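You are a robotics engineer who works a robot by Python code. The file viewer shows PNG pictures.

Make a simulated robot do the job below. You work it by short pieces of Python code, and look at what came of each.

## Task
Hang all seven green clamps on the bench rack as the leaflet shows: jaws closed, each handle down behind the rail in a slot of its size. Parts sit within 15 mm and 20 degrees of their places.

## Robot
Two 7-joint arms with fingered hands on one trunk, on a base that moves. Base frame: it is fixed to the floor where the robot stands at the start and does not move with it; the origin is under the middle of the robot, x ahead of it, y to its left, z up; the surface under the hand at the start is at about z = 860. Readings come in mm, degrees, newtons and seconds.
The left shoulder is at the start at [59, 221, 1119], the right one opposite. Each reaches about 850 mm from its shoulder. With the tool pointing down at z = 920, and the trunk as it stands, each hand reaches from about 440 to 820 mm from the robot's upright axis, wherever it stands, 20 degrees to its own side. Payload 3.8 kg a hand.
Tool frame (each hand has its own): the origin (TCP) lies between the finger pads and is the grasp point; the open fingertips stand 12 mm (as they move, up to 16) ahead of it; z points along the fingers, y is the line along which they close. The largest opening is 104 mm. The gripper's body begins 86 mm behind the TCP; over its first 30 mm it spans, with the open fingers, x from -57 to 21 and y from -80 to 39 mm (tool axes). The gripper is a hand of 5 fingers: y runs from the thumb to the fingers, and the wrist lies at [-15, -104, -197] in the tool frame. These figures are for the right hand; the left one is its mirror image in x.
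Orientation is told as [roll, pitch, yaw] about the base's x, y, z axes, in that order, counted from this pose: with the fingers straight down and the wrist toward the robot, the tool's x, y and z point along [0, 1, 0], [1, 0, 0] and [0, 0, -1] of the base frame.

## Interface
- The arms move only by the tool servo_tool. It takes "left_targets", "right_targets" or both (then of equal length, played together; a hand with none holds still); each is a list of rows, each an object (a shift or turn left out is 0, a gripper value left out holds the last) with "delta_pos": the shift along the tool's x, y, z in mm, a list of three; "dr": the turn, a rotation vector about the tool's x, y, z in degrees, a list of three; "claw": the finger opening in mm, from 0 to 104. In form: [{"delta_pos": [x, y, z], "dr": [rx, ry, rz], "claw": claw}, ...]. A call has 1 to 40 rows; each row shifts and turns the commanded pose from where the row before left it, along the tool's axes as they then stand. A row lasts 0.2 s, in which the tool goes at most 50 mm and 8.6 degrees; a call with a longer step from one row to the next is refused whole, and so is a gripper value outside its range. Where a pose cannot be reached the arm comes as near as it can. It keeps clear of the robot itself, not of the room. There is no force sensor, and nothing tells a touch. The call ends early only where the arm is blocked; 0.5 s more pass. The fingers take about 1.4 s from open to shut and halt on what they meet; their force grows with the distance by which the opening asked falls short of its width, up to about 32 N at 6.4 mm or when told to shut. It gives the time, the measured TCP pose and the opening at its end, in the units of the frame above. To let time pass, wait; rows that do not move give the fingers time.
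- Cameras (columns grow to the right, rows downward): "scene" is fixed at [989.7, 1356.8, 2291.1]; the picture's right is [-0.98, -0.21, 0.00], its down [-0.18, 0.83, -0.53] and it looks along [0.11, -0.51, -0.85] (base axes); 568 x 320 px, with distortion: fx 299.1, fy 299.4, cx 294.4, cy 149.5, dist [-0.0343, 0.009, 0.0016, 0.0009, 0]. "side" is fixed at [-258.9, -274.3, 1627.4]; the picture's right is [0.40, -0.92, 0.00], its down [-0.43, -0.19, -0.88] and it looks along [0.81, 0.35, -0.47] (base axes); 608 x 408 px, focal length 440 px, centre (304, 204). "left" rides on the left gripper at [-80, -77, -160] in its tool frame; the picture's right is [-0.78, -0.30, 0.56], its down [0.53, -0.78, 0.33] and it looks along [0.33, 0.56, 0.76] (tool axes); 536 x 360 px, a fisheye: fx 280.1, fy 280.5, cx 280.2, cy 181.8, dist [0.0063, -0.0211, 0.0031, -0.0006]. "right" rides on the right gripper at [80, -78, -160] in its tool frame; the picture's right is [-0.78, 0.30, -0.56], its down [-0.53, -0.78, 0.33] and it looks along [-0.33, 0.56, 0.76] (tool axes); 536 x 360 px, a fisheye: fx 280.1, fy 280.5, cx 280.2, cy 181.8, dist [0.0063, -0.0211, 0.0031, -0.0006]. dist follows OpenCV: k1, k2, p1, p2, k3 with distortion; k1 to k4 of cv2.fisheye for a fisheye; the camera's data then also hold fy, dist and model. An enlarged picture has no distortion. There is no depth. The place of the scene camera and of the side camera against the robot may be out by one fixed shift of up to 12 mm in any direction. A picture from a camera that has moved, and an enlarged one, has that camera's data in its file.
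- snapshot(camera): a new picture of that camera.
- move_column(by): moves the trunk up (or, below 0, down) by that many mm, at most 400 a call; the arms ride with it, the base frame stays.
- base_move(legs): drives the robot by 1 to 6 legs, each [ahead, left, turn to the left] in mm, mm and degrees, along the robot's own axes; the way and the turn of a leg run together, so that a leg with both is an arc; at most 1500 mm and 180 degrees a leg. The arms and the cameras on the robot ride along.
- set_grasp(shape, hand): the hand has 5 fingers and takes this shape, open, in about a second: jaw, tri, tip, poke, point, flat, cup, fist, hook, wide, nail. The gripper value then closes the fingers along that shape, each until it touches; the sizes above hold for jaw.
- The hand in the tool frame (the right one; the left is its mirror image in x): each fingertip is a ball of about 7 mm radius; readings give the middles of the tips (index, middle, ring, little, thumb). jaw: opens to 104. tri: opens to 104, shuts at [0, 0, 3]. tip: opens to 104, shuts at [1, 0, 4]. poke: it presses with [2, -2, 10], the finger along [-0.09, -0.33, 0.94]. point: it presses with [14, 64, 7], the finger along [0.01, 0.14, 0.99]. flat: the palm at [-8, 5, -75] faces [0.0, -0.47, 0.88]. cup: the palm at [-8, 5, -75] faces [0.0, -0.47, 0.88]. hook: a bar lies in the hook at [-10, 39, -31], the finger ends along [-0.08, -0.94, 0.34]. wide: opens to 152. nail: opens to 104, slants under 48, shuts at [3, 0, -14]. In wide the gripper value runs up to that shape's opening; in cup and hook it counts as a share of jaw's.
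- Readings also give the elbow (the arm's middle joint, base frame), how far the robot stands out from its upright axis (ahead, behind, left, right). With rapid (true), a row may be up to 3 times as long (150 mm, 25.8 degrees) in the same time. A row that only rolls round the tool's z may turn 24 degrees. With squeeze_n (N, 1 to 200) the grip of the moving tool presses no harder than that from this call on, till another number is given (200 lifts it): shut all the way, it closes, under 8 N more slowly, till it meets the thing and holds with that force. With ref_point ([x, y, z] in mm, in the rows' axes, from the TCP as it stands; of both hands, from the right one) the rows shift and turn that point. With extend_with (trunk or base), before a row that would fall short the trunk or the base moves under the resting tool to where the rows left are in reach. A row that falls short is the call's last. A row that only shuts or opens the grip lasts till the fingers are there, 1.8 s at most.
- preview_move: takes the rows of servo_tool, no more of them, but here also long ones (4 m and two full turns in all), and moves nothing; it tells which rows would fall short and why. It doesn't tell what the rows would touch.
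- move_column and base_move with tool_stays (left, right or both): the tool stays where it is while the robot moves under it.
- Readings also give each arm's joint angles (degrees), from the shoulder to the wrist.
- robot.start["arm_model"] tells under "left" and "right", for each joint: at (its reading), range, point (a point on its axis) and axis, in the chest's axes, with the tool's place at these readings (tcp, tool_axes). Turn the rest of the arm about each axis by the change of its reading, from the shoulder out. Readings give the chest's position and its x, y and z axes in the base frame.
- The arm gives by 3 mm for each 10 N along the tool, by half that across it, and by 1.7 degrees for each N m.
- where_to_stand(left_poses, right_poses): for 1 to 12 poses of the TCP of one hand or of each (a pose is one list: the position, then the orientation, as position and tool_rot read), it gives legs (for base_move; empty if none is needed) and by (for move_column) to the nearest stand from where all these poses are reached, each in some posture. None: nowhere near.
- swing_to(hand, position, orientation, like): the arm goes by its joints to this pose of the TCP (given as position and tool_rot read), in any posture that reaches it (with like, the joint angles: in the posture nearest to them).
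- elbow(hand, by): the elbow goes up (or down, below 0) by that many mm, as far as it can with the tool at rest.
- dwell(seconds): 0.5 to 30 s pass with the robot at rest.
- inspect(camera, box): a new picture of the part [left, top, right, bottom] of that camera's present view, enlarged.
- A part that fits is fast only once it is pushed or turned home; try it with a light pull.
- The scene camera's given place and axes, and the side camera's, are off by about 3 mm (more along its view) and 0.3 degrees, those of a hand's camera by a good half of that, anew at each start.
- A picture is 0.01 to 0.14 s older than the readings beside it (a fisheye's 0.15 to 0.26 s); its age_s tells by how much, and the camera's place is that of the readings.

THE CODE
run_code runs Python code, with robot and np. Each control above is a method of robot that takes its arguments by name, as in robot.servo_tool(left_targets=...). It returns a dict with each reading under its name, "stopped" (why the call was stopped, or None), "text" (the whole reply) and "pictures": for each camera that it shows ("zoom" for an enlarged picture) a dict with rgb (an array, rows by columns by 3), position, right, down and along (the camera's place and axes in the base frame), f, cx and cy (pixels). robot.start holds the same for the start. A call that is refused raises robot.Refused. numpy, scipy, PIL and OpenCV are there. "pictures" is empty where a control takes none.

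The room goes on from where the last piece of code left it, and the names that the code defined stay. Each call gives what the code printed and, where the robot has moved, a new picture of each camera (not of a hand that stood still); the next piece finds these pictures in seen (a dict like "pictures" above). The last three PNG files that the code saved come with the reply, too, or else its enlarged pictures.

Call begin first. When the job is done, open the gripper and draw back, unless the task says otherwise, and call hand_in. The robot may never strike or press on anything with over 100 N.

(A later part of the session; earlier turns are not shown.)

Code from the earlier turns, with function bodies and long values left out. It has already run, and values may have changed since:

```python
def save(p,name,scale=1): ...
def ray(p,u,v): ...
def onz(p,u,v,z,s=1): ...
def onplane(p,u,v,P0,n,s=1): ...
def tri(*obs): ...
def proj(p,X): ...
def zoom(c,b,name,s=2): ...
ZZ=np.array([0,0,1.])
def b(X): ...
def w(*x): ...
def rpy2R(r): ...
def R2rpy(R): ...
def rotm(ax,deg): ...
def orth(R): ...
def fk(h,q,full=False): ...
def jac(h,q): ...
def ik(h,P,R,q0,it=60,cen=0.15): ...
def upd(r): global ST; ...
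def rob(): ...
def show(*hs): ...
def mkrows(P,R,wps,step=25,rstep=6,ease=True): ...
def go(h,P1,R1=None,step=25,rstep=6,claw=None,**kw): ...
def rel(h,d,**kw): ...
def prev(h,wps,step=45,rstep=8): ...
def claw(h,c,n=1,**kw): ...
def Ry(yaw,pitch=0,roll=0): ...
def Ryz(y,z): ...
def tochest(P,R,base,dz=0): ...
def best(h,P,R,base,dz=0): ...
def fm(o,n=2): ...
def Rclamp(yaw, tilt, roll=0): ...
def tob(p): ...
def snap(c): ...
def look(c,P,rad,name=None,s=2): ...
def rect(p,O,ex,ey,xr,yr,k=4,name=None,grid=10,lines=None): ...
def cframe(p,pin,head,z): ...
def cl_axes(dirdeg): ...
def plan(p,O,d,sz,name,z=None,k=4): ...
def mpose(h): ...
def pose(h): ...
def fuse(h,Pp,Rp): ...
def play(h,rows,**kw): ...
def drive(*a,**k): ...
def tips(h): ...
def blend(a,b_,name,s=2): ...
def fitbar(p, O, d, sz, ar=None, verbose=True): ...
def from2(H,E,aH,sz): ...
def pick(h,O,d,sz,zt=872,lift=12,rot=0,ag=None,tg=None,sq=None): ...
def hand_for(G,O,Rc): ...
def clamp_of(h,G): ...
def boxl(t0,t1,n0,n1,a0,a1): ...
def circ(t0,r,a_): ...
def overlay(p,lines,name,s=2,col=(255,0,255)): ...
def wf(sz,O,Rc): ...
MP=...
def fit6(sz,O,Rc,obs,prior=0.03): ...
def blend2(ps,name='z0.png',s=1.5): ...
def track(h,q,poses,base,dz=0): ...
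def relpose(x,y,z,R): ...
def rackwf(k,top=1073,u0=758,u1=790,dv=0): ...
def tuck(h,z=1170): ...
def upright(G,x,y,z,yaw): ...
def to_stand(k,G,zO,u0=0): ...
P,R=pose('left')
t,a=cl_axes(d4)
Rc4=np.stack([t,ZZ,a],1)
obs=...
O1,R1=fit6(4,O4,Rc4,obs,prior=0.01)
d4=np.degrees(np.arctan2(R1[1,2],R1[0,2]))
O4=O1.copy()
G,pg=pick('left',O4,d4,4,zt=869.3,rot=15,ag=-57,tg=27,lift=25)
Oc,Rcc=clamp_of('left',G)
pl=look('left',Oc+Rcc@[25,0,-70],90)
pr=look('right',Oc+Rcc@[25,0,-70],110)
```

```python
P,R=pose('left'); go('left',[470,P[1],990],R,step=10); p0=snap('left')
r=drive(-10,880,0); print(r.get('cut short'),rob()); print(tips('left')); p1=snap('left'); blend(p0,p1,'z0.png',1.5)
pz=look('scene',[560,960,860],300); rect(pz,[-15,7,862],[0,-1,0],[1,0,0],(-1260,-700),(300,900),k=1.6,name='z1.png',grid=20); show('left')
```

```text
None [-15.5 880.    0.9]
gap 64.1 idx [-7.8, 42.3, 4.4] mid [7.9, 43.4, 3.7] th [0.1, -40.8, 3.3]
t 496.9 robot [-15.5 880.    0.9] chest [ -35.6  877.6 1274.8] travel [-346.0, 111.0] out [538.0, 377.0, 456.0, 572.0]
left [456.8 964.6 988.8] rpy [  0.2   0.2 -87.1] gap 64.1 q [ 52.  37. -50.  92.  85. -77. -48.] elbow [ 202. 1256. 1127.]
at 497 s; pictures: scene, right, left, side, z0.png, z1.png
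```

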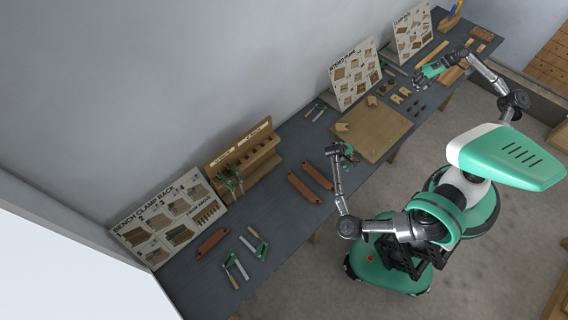

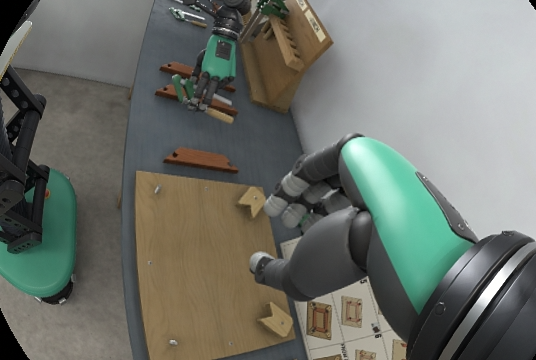

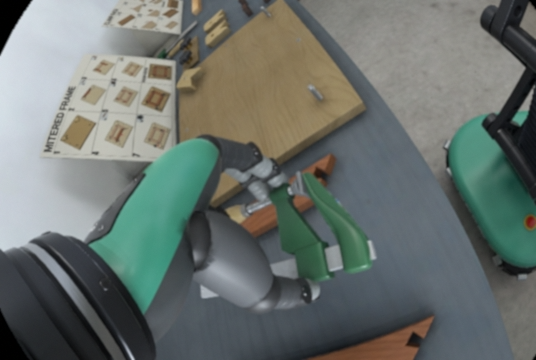

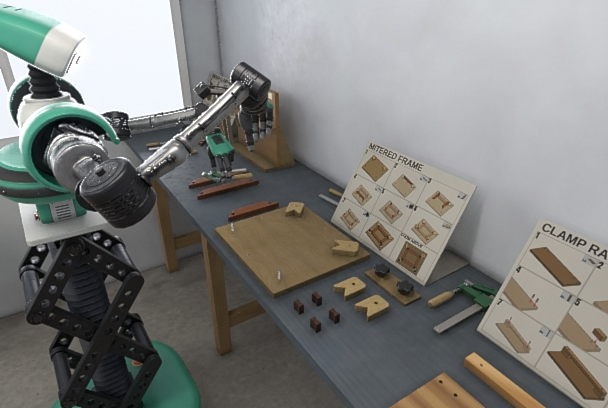

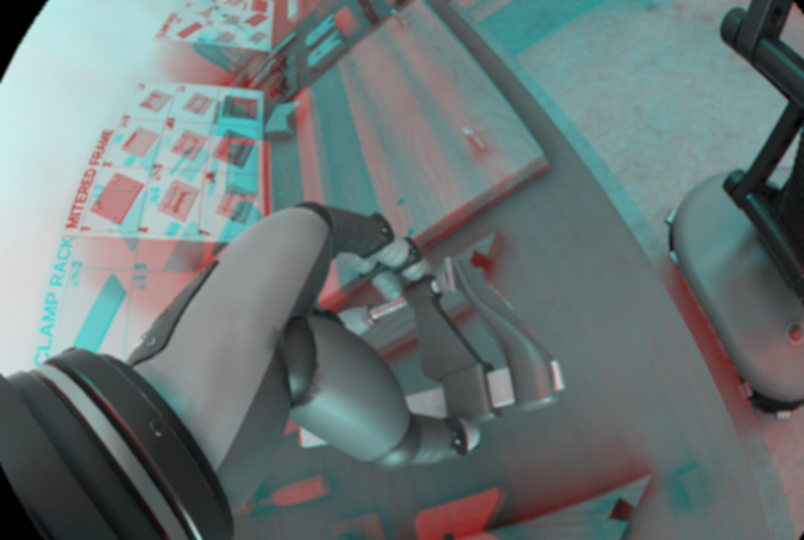

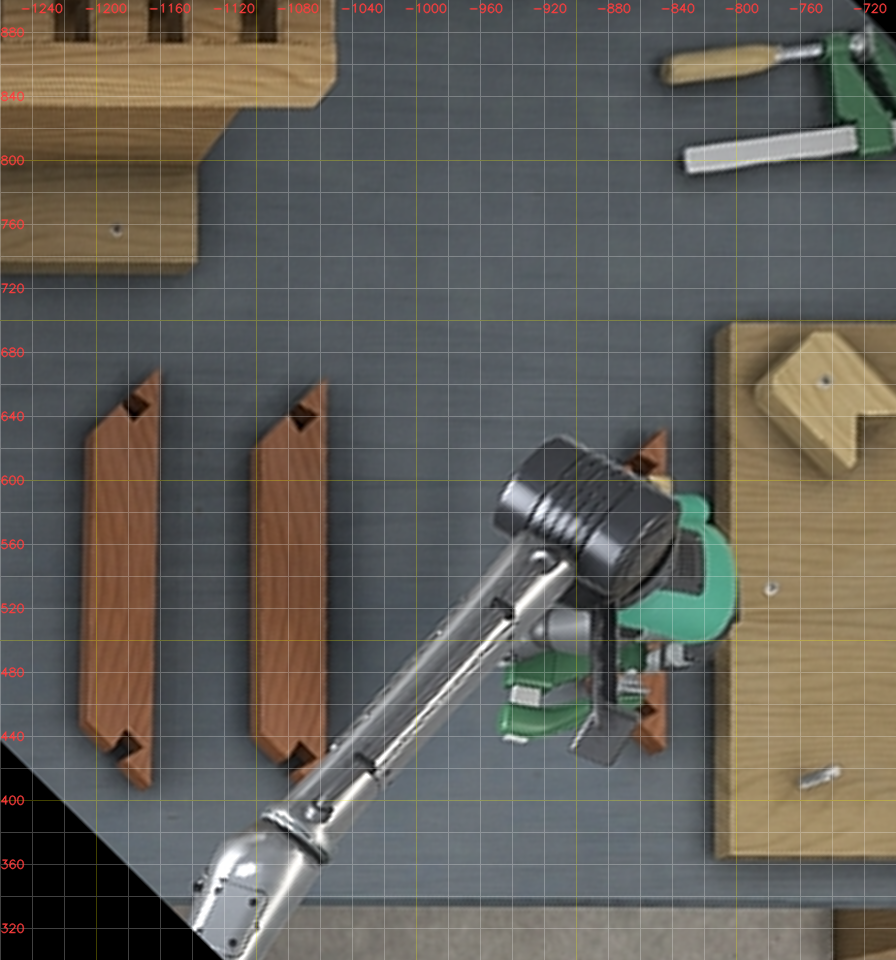

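```python
Rs=Ry(-78); go('left',[490,982,930],Rs,step=12,rstep=3); go('left',[490,982,880],Rs,step=8); go('left',[490,982,869.5],Rs,step=3)
claw('left',72,n=2); claw('left',84,n=3)
Os4,Rs4=clamp_of('left',G); ds4=np.degrees(np.arctan2(Rs4[1,2],Rs4[0,2])); print(Os4,ds4)
rel('left',[0,0,30],step=6); rel('left',[0,0,70],step=20); upd(robot.dwell(seconds=0.5))
t,a=cl_axes(ds4); p=look('left',Os4-80*a+25*t,120); plan(p,Os4,ds4,4,'z0.png',z=869,k=4)
```

```text
[ 431.5 1011.5  867.7] 177.17414358528404
at 510 s; pictures: scene, left, side, z0.png
```

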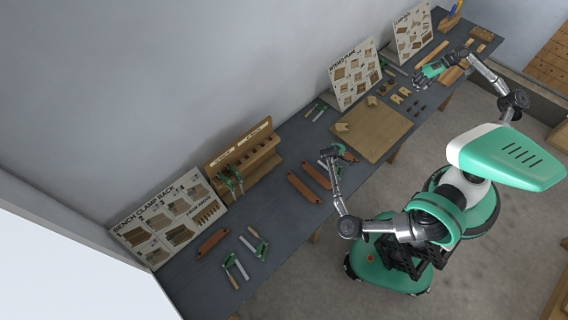

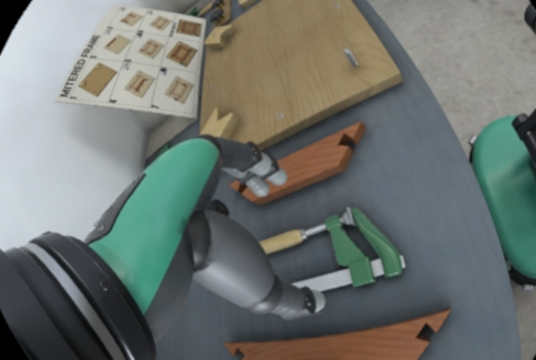

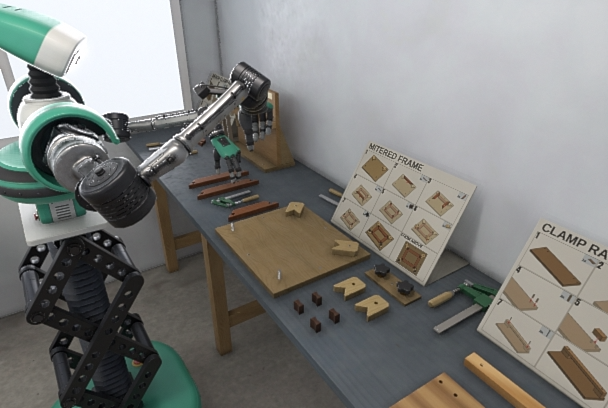

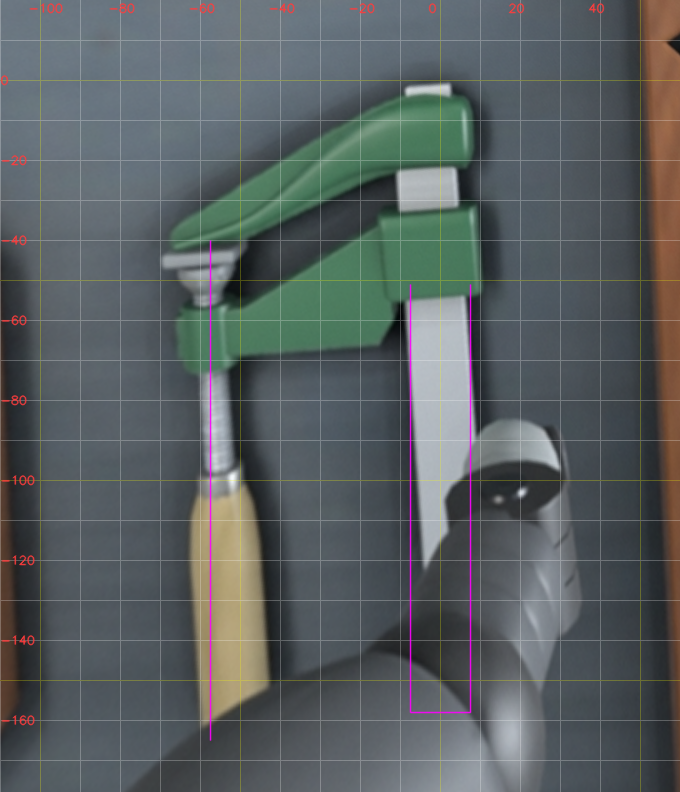

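```python
Os4=Os4+3*t-1*a; ds4+=3.5
tuck('left',1200)
upd(robot.set_grasp(shape='tri',hand='right')); claw('right',45,n=2,squeeze_n=200)
r=drive(-10,60,0); r=drive(-10,40,30); print(r.get('cut short'),rob())
OA=np.array([866,104,870.]); dA=0
PB=np.array([648,104,872.5]); RB=Ry(90)
print(prev('right',[(PB+[-40,0,200],RB),(PB+[0,0,80],RB),(PB,RB),(PB+[-160,0,0],RB)]))
go('right',PB+[-40,0,200],RB,step=30); go('right',PB+[0,0,90],RB,step=20); upd(robot.dwell(seconds=0.5))
p=look('right',[740,130,870],160,'z1.png'); plan(p,OA,dA,6,'z0.png',k=3.5); show('right')
```

```text
None [-12.9  38.8  29.8]
every row is in reach
right fingertips at the last pose, as now bent (base frame): [[475.0, -152.0, 868.0], [490.0, -160.0, 868.0], [483.0, -200.0, 927.0], [492.0, -207.0, 933.0], [450.0, -205.0, 869.0]]
t 528.6 robot [-12.9  38.8  29.8] chest [ -28.6   32.  1275.8] travel [-345.0, 111.0] out [668.0, 367.0, 568.0, 461.0]
right [648.2 103.9 962.5] rpy [ 0.   0.  89.9] gap 45.1 q [ 61.  40. -51.  56.  91. -69. -57.] elbow [ 389. -182. 1170.]
at 529 s; pictures: scene, right, left, side, z1.png, z0.png
```

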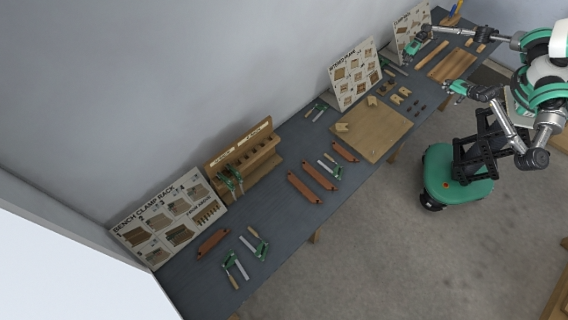

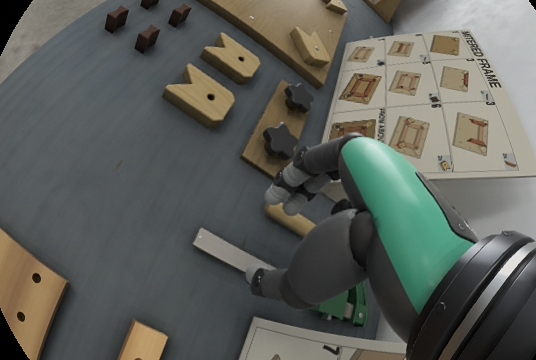

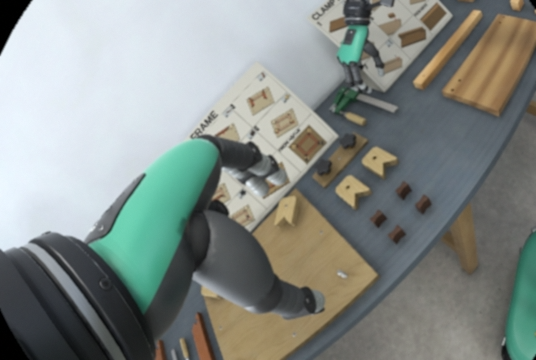

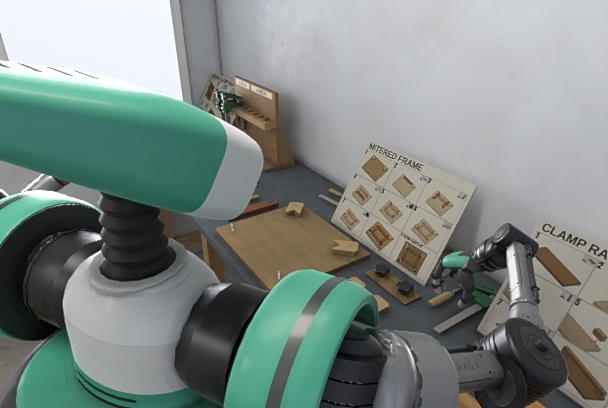

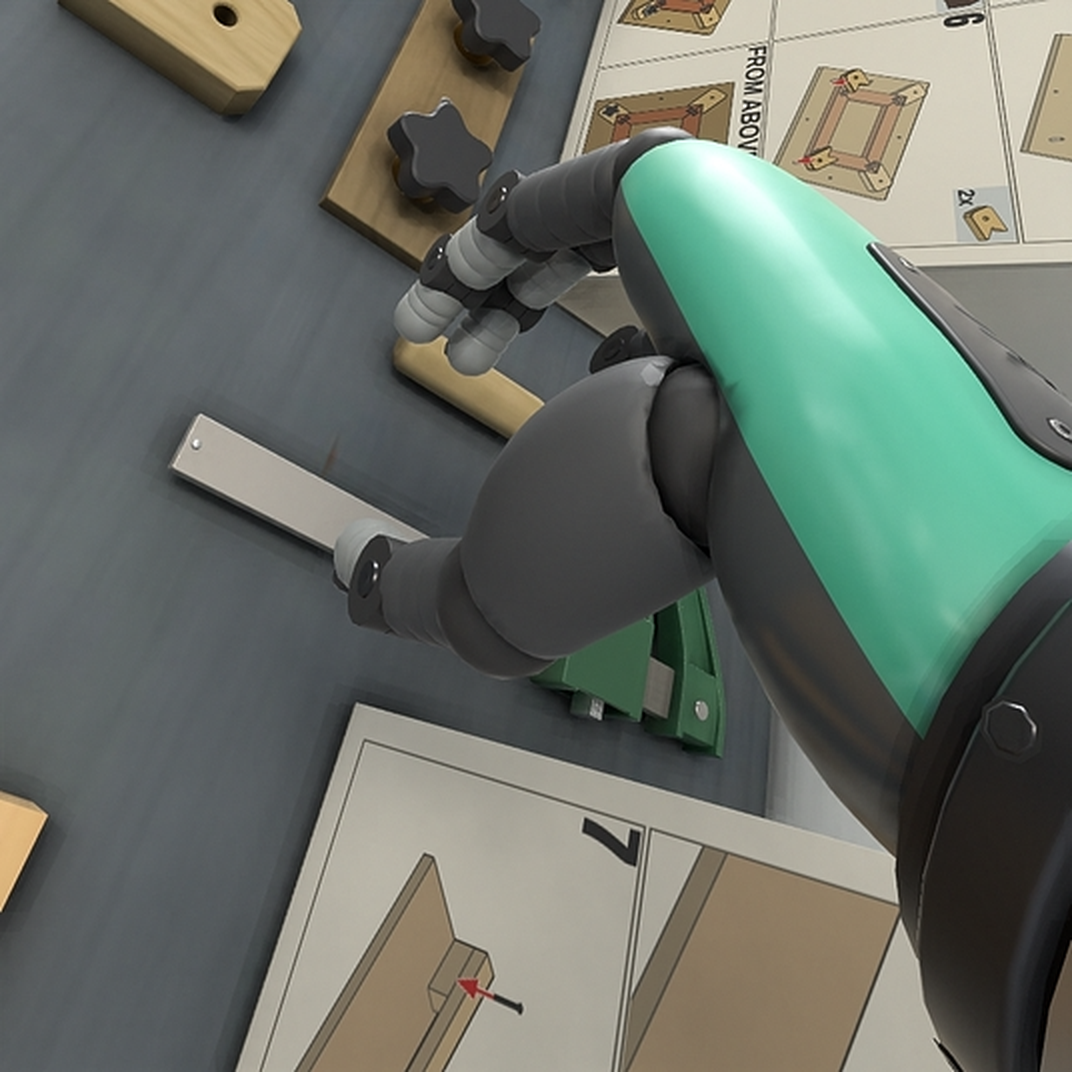

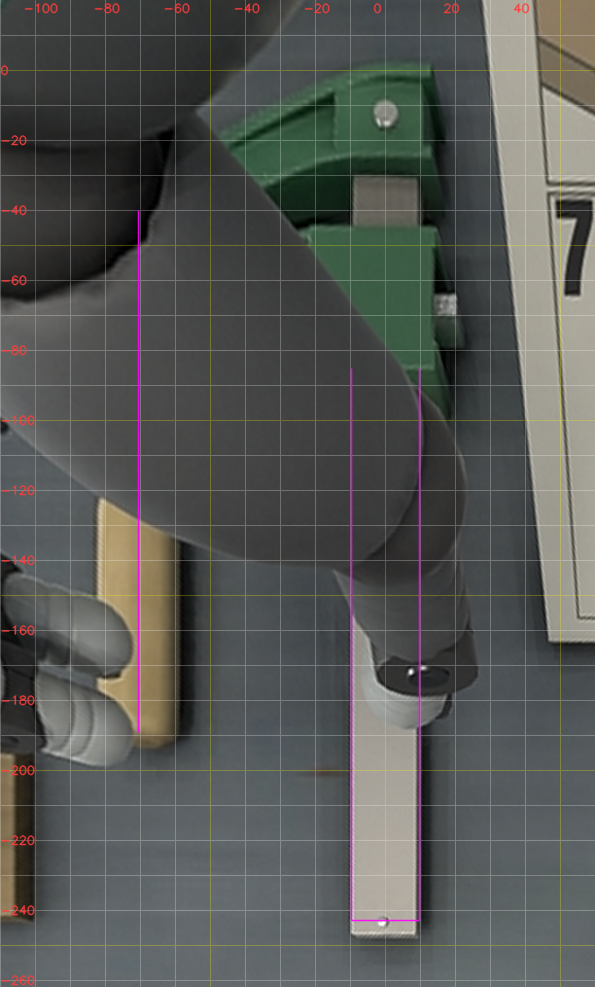

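```python
PB=np.array([646,104.5,872.0])
go('right',PB+[0,0,20],RB,step=12); go('right',PB,RB,step=4); print(pose('right')[0],tips('right'))
claw('right',0,n=4,squeeze_n=10); print(tips('right')); p0=snap('right')
go('right',PB+[-30,0,0],RB,step=4); print(tips('right')); p1=snap('right')
blend(p0,p1,'z0.png',2)
```

```text
[645.7 104.3 872.3] gap 45.6 idx [8.0, 30.0, 3.7] mid [-9.1, 30.0, 4.7] th [0.3, -29.9, 3.3]
gap 15.6 idx [9.0, 11.9, 4.9] mid [-9.1, 15.1, 4.5] th [-0.2, -19.5, 2.5]
gap 13.5 idx [9.0, 11.2, 4.2] mid [-8.8, 10.7, 4.9] th [0.9, -18.2, 3.0]
at 537 s; pictures: scene, right, side, z0.png
```

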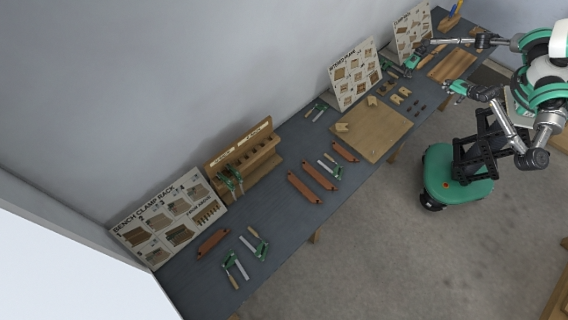

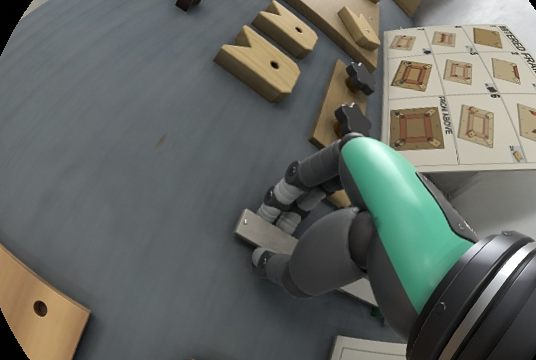

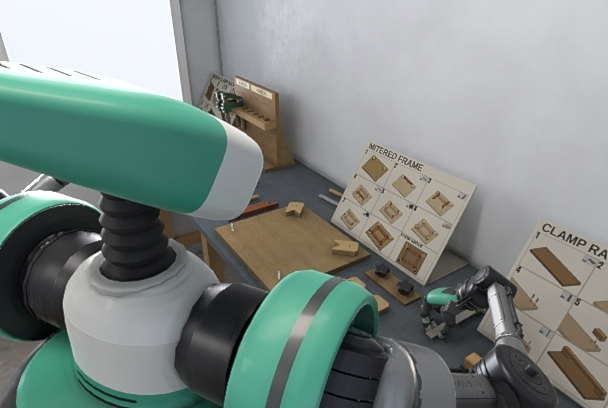

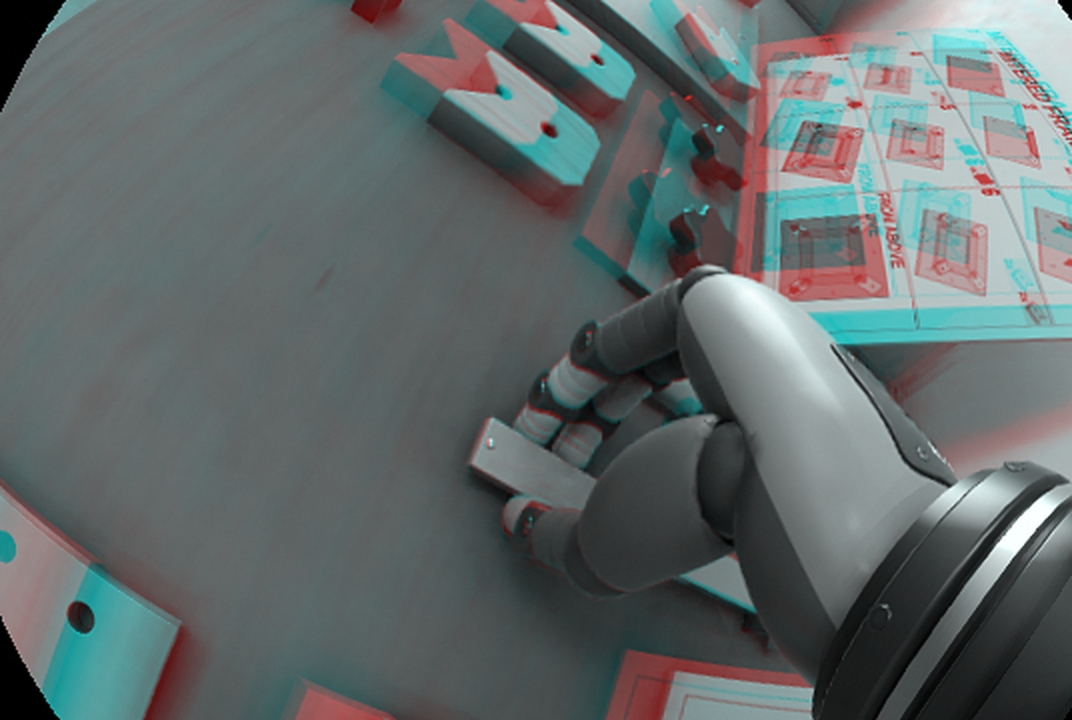

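```python
go('right',PB+[-110,-4,0],RB,step=7); print(tips('right')); go('right',PB+[-200,-12,0],RB,step=7); print(tips('right'))
claw('right',40,n=3,squeeze_n=200); rel('right',[0,0,40],step=10)
OA=np.array([663,98,870.]); t,a=cl_axes(0); PG=OA-77*a+33*t; PG[2]=872
go('right',PG+[-30,0,110],RB,step=20,claw=104); go('right',PG+[0,0,100],RB,step=20); upd(robot.dwell(seconds=0.5))
p=look('right',OA-110*a+30*t,160,'z1.png'); plan(p,OA,0,6,'z0.png',k=3.5); show('right')
```

```text
gap 13.5 idx [9.0, 11.2, 4.2] mid [-8.8, 10.7, 4.9] th [0.4, -18.4, 2.8]
gap 13.1 idx [9.0, 11.2, 4.2] mid [-8.8, 10.7, 4.9] th [0.4, -17.5, 3.8]
t 550.6 robot [-12.9  38.8  29.8] chest [ -27.5   30.7 1275. ] travel [-345.0, 111.0] out [628.0, 367.0, 568.0, 489.0]
right [585.8 131.4 972.1] rpy [ 0.  -0.1 90. ] gap 97.1 q [ 56.  46. -52.  77.  88. -66. -43.] elbow [ 378. -215. 1159.]
at 551 s; pictures: scene, right, side, z1.png, z0.png
```

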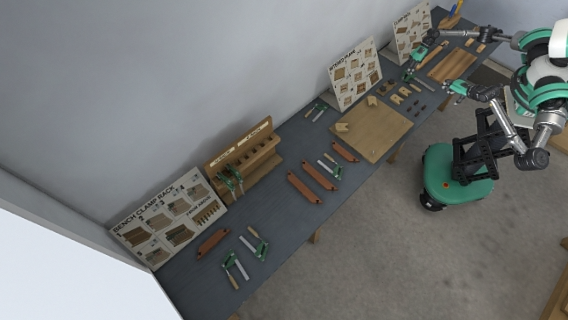

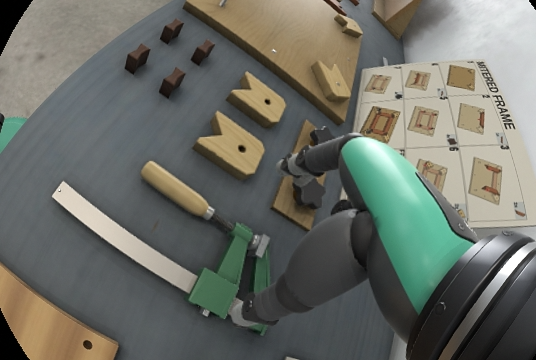

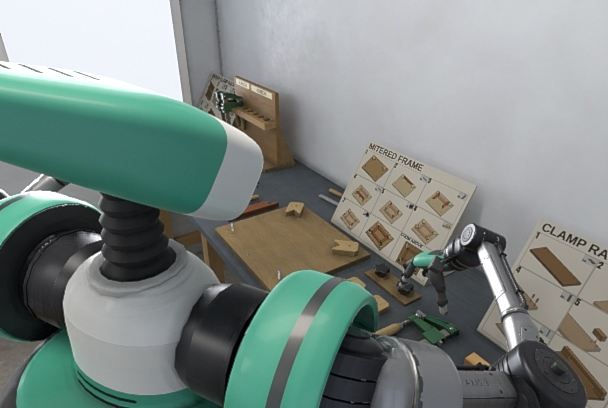

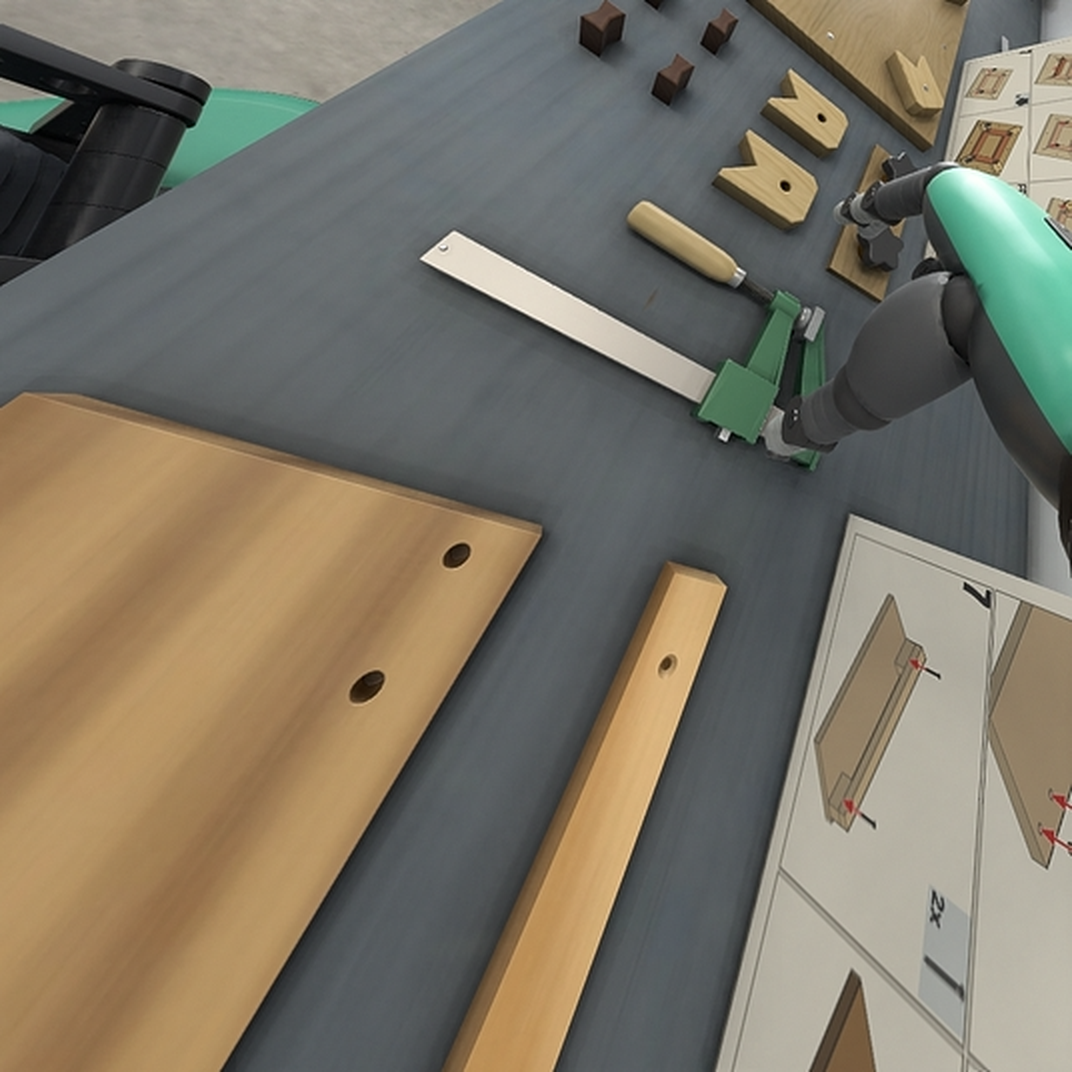

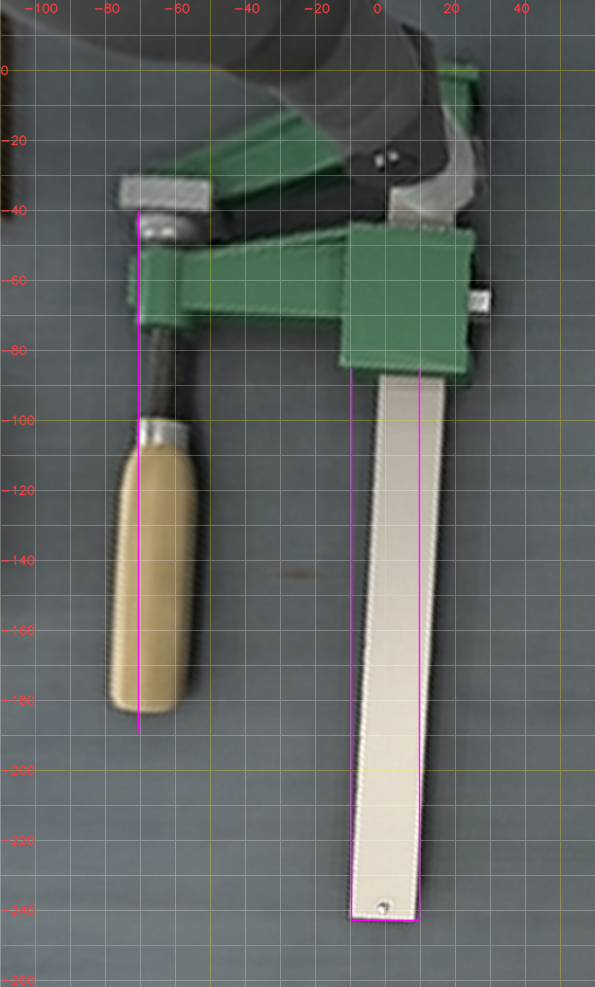

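```python
OA,dA=fitbar(p,OA+[0,-11,0],-3,6); plan(p,OA,dA,6,'z1.png',k=3)
claw('right',104,n=2,squeeze_n=200); print(tips('right'))
GA,pg=pick('right',OA,dA,6,zt=872,lift=20)
```

```text
fit [662.   85.5 870. ] dir -3.2 rms 0.04
gap 97.1 idx [8.8, 57.3, 2.6] mid [-9.0, 58.9, 4.0] th [0.5, -58.9, 1.7]
[-0.   0.3  0.1] gap 97.1 idx [8.8, 57.3, 2.6] mid [-9.0, 58.9, 4.0] th [0.2, -59.8, 0.2]
gap 96.9 idx [9.2, 51.7, 4.7] mid [-8.3, 56.7, 3.3] th [0.1, -50.1, 4.7]
gap 96.9 idx [9.2, 51.7, 4.7] mid [-8.3, 56.7, 3.3] th [0.1, -50.1, 4.7]
at 562 s; pictures: scene, right, side, z1.png, z0.png
```

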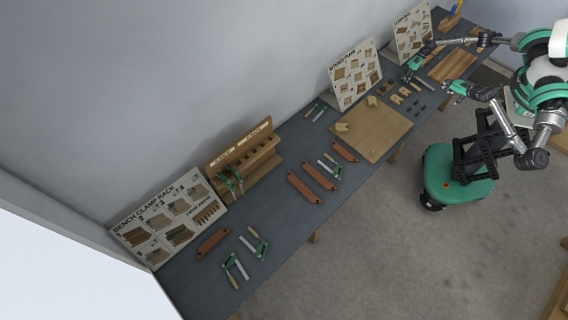

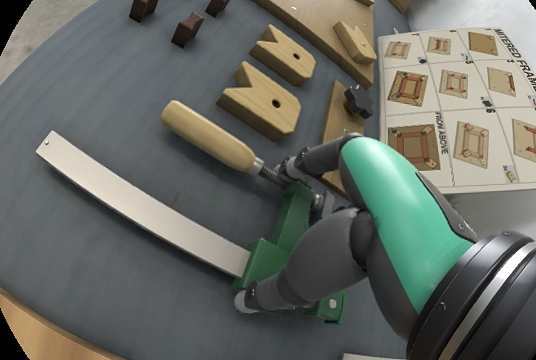

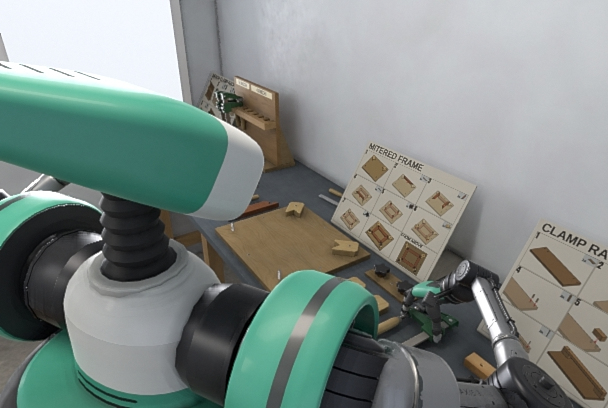

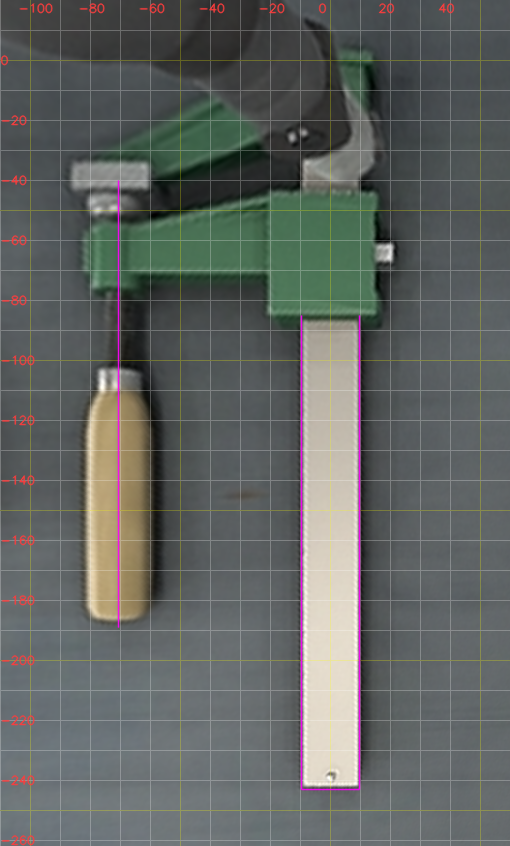

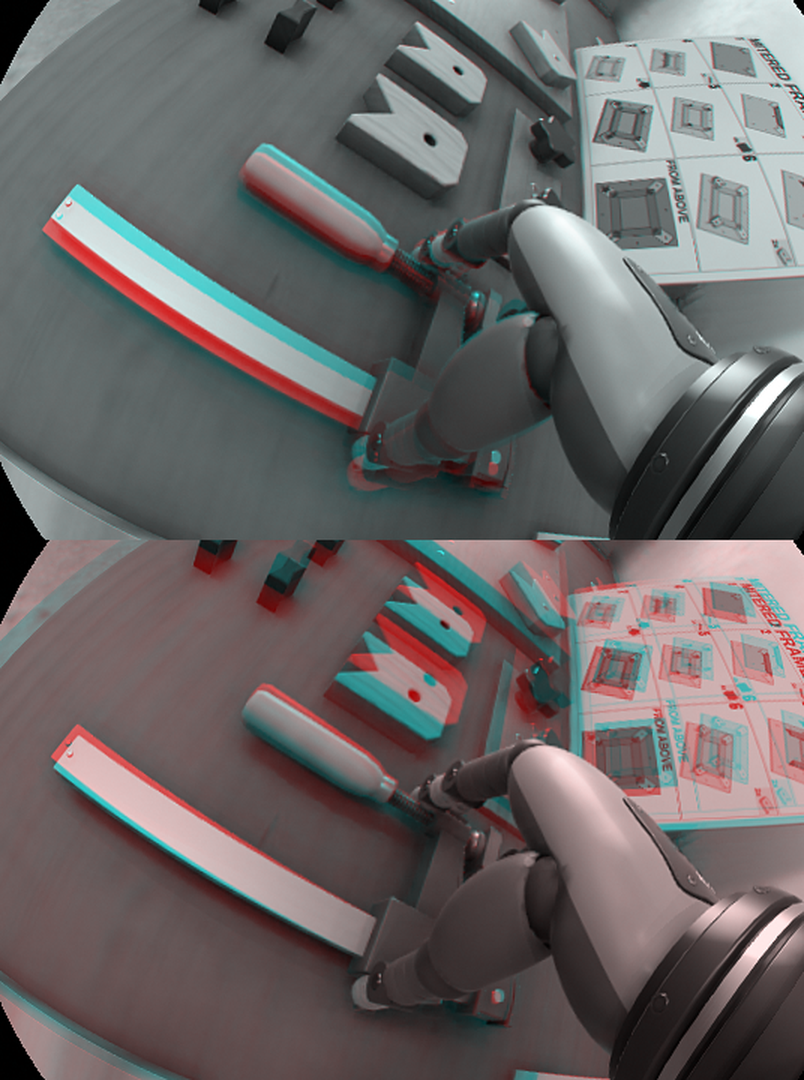

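```python
P,R=pose('right'); go('right',[P[0],P[1],1010],R,step=10); p1=snap('right')
go('right',*relpose(520,-130,1020,Ry(30)),step=12,rstep=3); print(tips('right'))
tuck('left',1250)
r=drive(-20,60,0); r=drive(-20,1200,0); print(r.get('cut short'),rob(),tips('right')); p2=snap('right')
blend2([pg,p1,p2],'z0.png',1.3)
print(best('right',np.array([520,1315,872.]),Ry(-20),(0,1400,-25)))
print(best('right',np.array([520,1315,872.]),Ry(-20),(20,1450,-20))); show()
```

```text
gap 96.9 idx [7.8, 52.1, 5.0] mid [-9.3, 55.9, 3.3] th [-0.6, -49.6, 4.1]
None [ -20.9 1190.8    0.2] gap 96.2 idx [7.9, 49.8, 4.5] mid [-9.0, 54.5, 6.0] th [-0.5, -51.5, 3.8]
[(np.float64(16.289415965835495), array([  76.7,   -6.7, -114.4,   65. , -132.8,   57.6,  -89.7])), (np.float64(14.209886347981248), array([ 38.3,  -8.8, -59.5,  65. ,  -0. , -71.7,  55.9])), (np.float64(0.0), array([  22.8,  -23. ,  -33. ,   65. ,  154.6,   67.6, -143.4]))]
[(np.float64(26.40161150179543), array([  79.1,    9.8, -114.8,   80.8, -137.6,   59.3,  -84.5])), (np.float64(22.273963747882814), array([ 26. ,  -0.7, -44.3,  80.8,  -7.1, -74.9,  45.7])), (np.float64(7.0150196609186555), array([  15.3,  -16. ,  -25.7,   80.8,  156.2,   70.4, -151.1]))]
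t 577.6 robot [ -20.9 1190.8    0.2] chest [ -42.9 1193.  1275. ] travel [-346.0, 110.0] out [590.0, 374.0, 559.0, 504.0]
left [ 415.1 1381.9 1249.2] rpy [ -0.2 -15.1 -49.7] gap 83.7 q [ 56.  65. -23. 118.  96. -74.  -4.] elbow [ 119. 1677. 1218.]
right [ 492.5 1061.3 1020. ] rpy [ 0.  -0.3 30. ] gap 96.2 q [ 56.  49. -56. 107.  57. -66.  20.] elbow [ 175.  771. 1164.]
at 578 s; pictures: scene, right, left, side, z0.png
```

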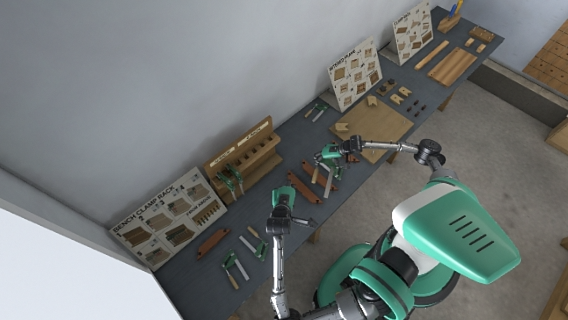

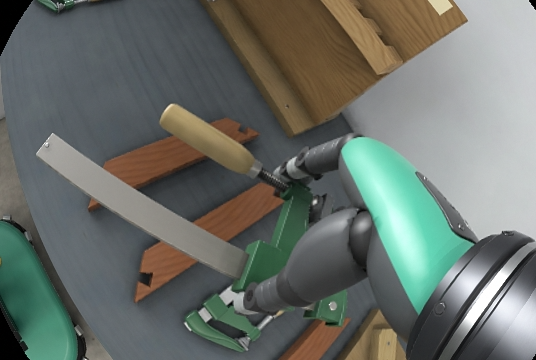

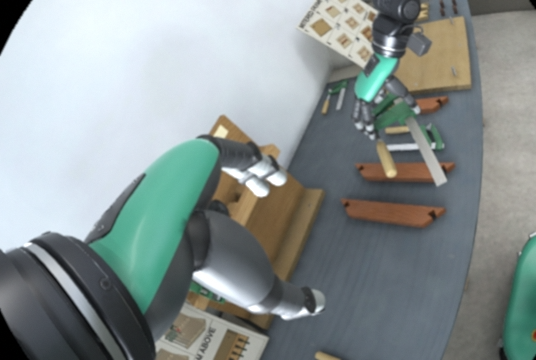

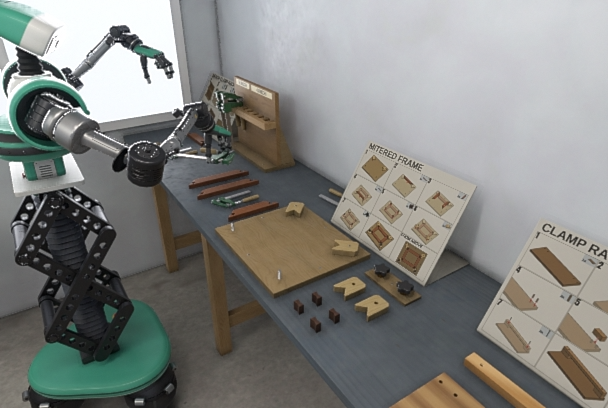

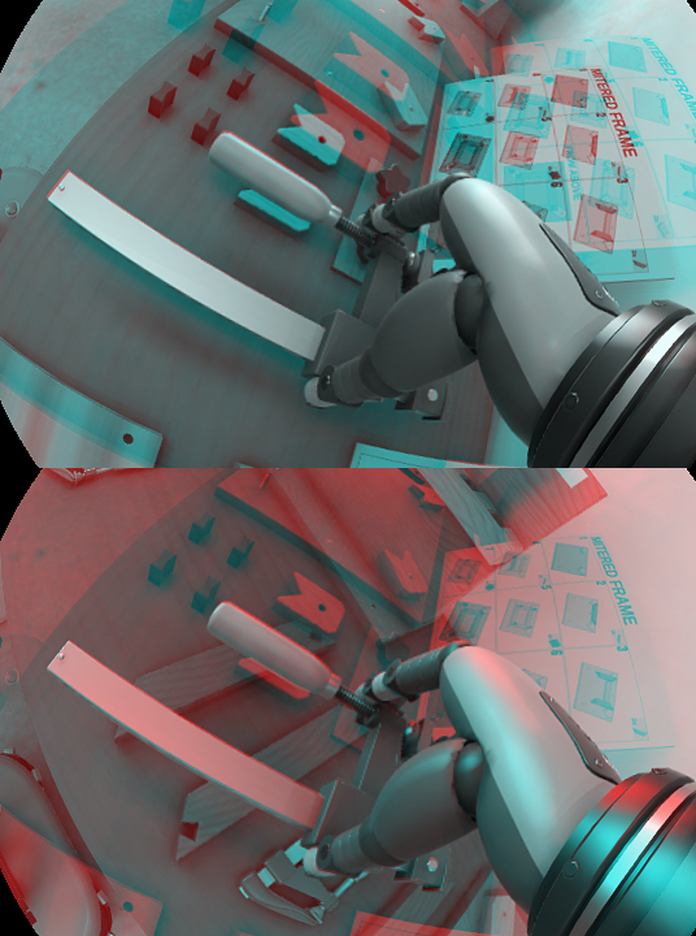

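```python
r=drive(0,1420,-25,turn_first=True); print(r.get('cut short'),rob(),tips('right'))
Rs=Ry(-18)
print(prev('right',[([520,1315,960],Rs),([520,1315,872],Rs)]))
go('right',[520,1315,960],Rs,step=12,rstep=3); print(tips('right')); show()
```

```text
None [  -1.2 1422.   -25. ] gap 97.0 idx [5.9, 28.1, 7.8] mid [-10.5, 59.5, 4.2] th [1.5, -45.8, 5.2]
every row is in reach
right fingertips at the last pose, as now bent (base frame): [[1178.0, 800.0, 865.0], [1183.0, 765.0, 868.0], [1132.0, 806.0, 938.0], [1122.0, 800.0, 943.0], [1127.0, 856.0, 867.0]]
gap 96.4 idx [5.9, 28.1, 7.8] mid [-9.6, 60.0, 5.3] th [-0.3, -46.1, 4.2]
t 587.7 robot [  -1.1 1421.9  -25. ] chest [ -20.2 1430.  1275.3] travel [-346.0, 110.0] out [595.0, 358.0, 560.0, 344.0]
left [ 474.5 1408.6 1248.9] rpy [ -0.4 -15.  -74.8] gap 83.7 q [ 56.  65. -23. 118.  96. -74.  -4.] elbow [ 331. 1797. 1215.]
right [ 520.2 1315.2  960.2] rpy [ -0.  -0. -18.] gap 96.4 q [ 59.   1. -70.  78.  21. -80.  61.] elbow [ 162. 1129. 1123.]
at 588 s; pictures: scene, right, left, side
```

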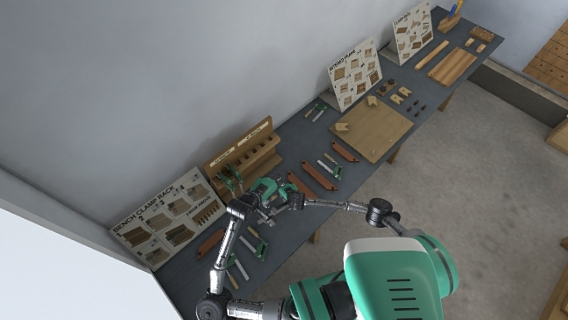

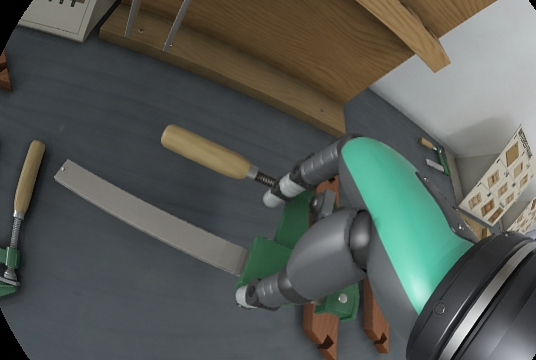

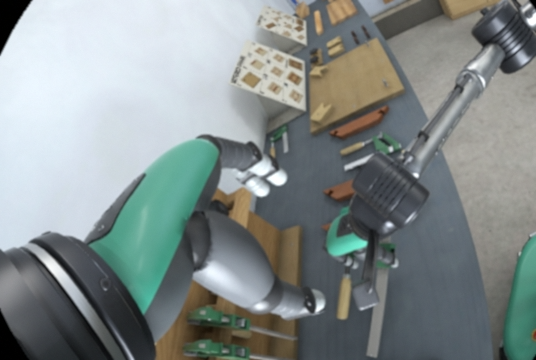

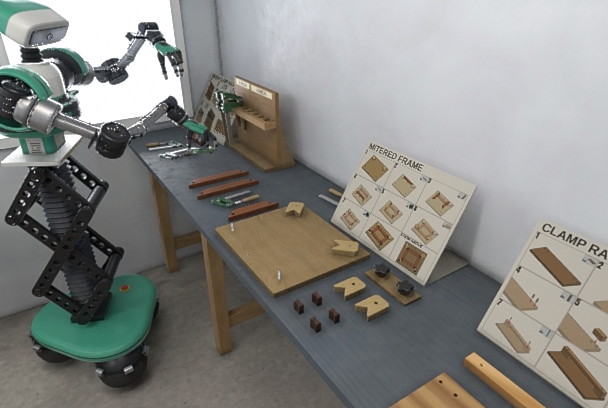

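```python
go('right',[520,1315,905],Rs,step=8); print(tips('right')); go('right',[520,1315,879],Rs,step=3); print(tips('right'))
pa=look('right',[530,1350,875],120,'z0.png'); pb=look('left',[530,1350,875],140,'z1.png')
```

```text
gap 96.4 idx [5.9, 28.1, 7.8] mid [-9.6, 60.0, 5.3] th [-0.3, -46.1, 4.2]
gap 96.4 idx [5.9, 28.1, 7.8] mid [-9.6, 60.0, 5.3] th [-0.3, -46.1, 4.2]
at 592 s; pictures: scene, right, side, z0.png, z1.png
```

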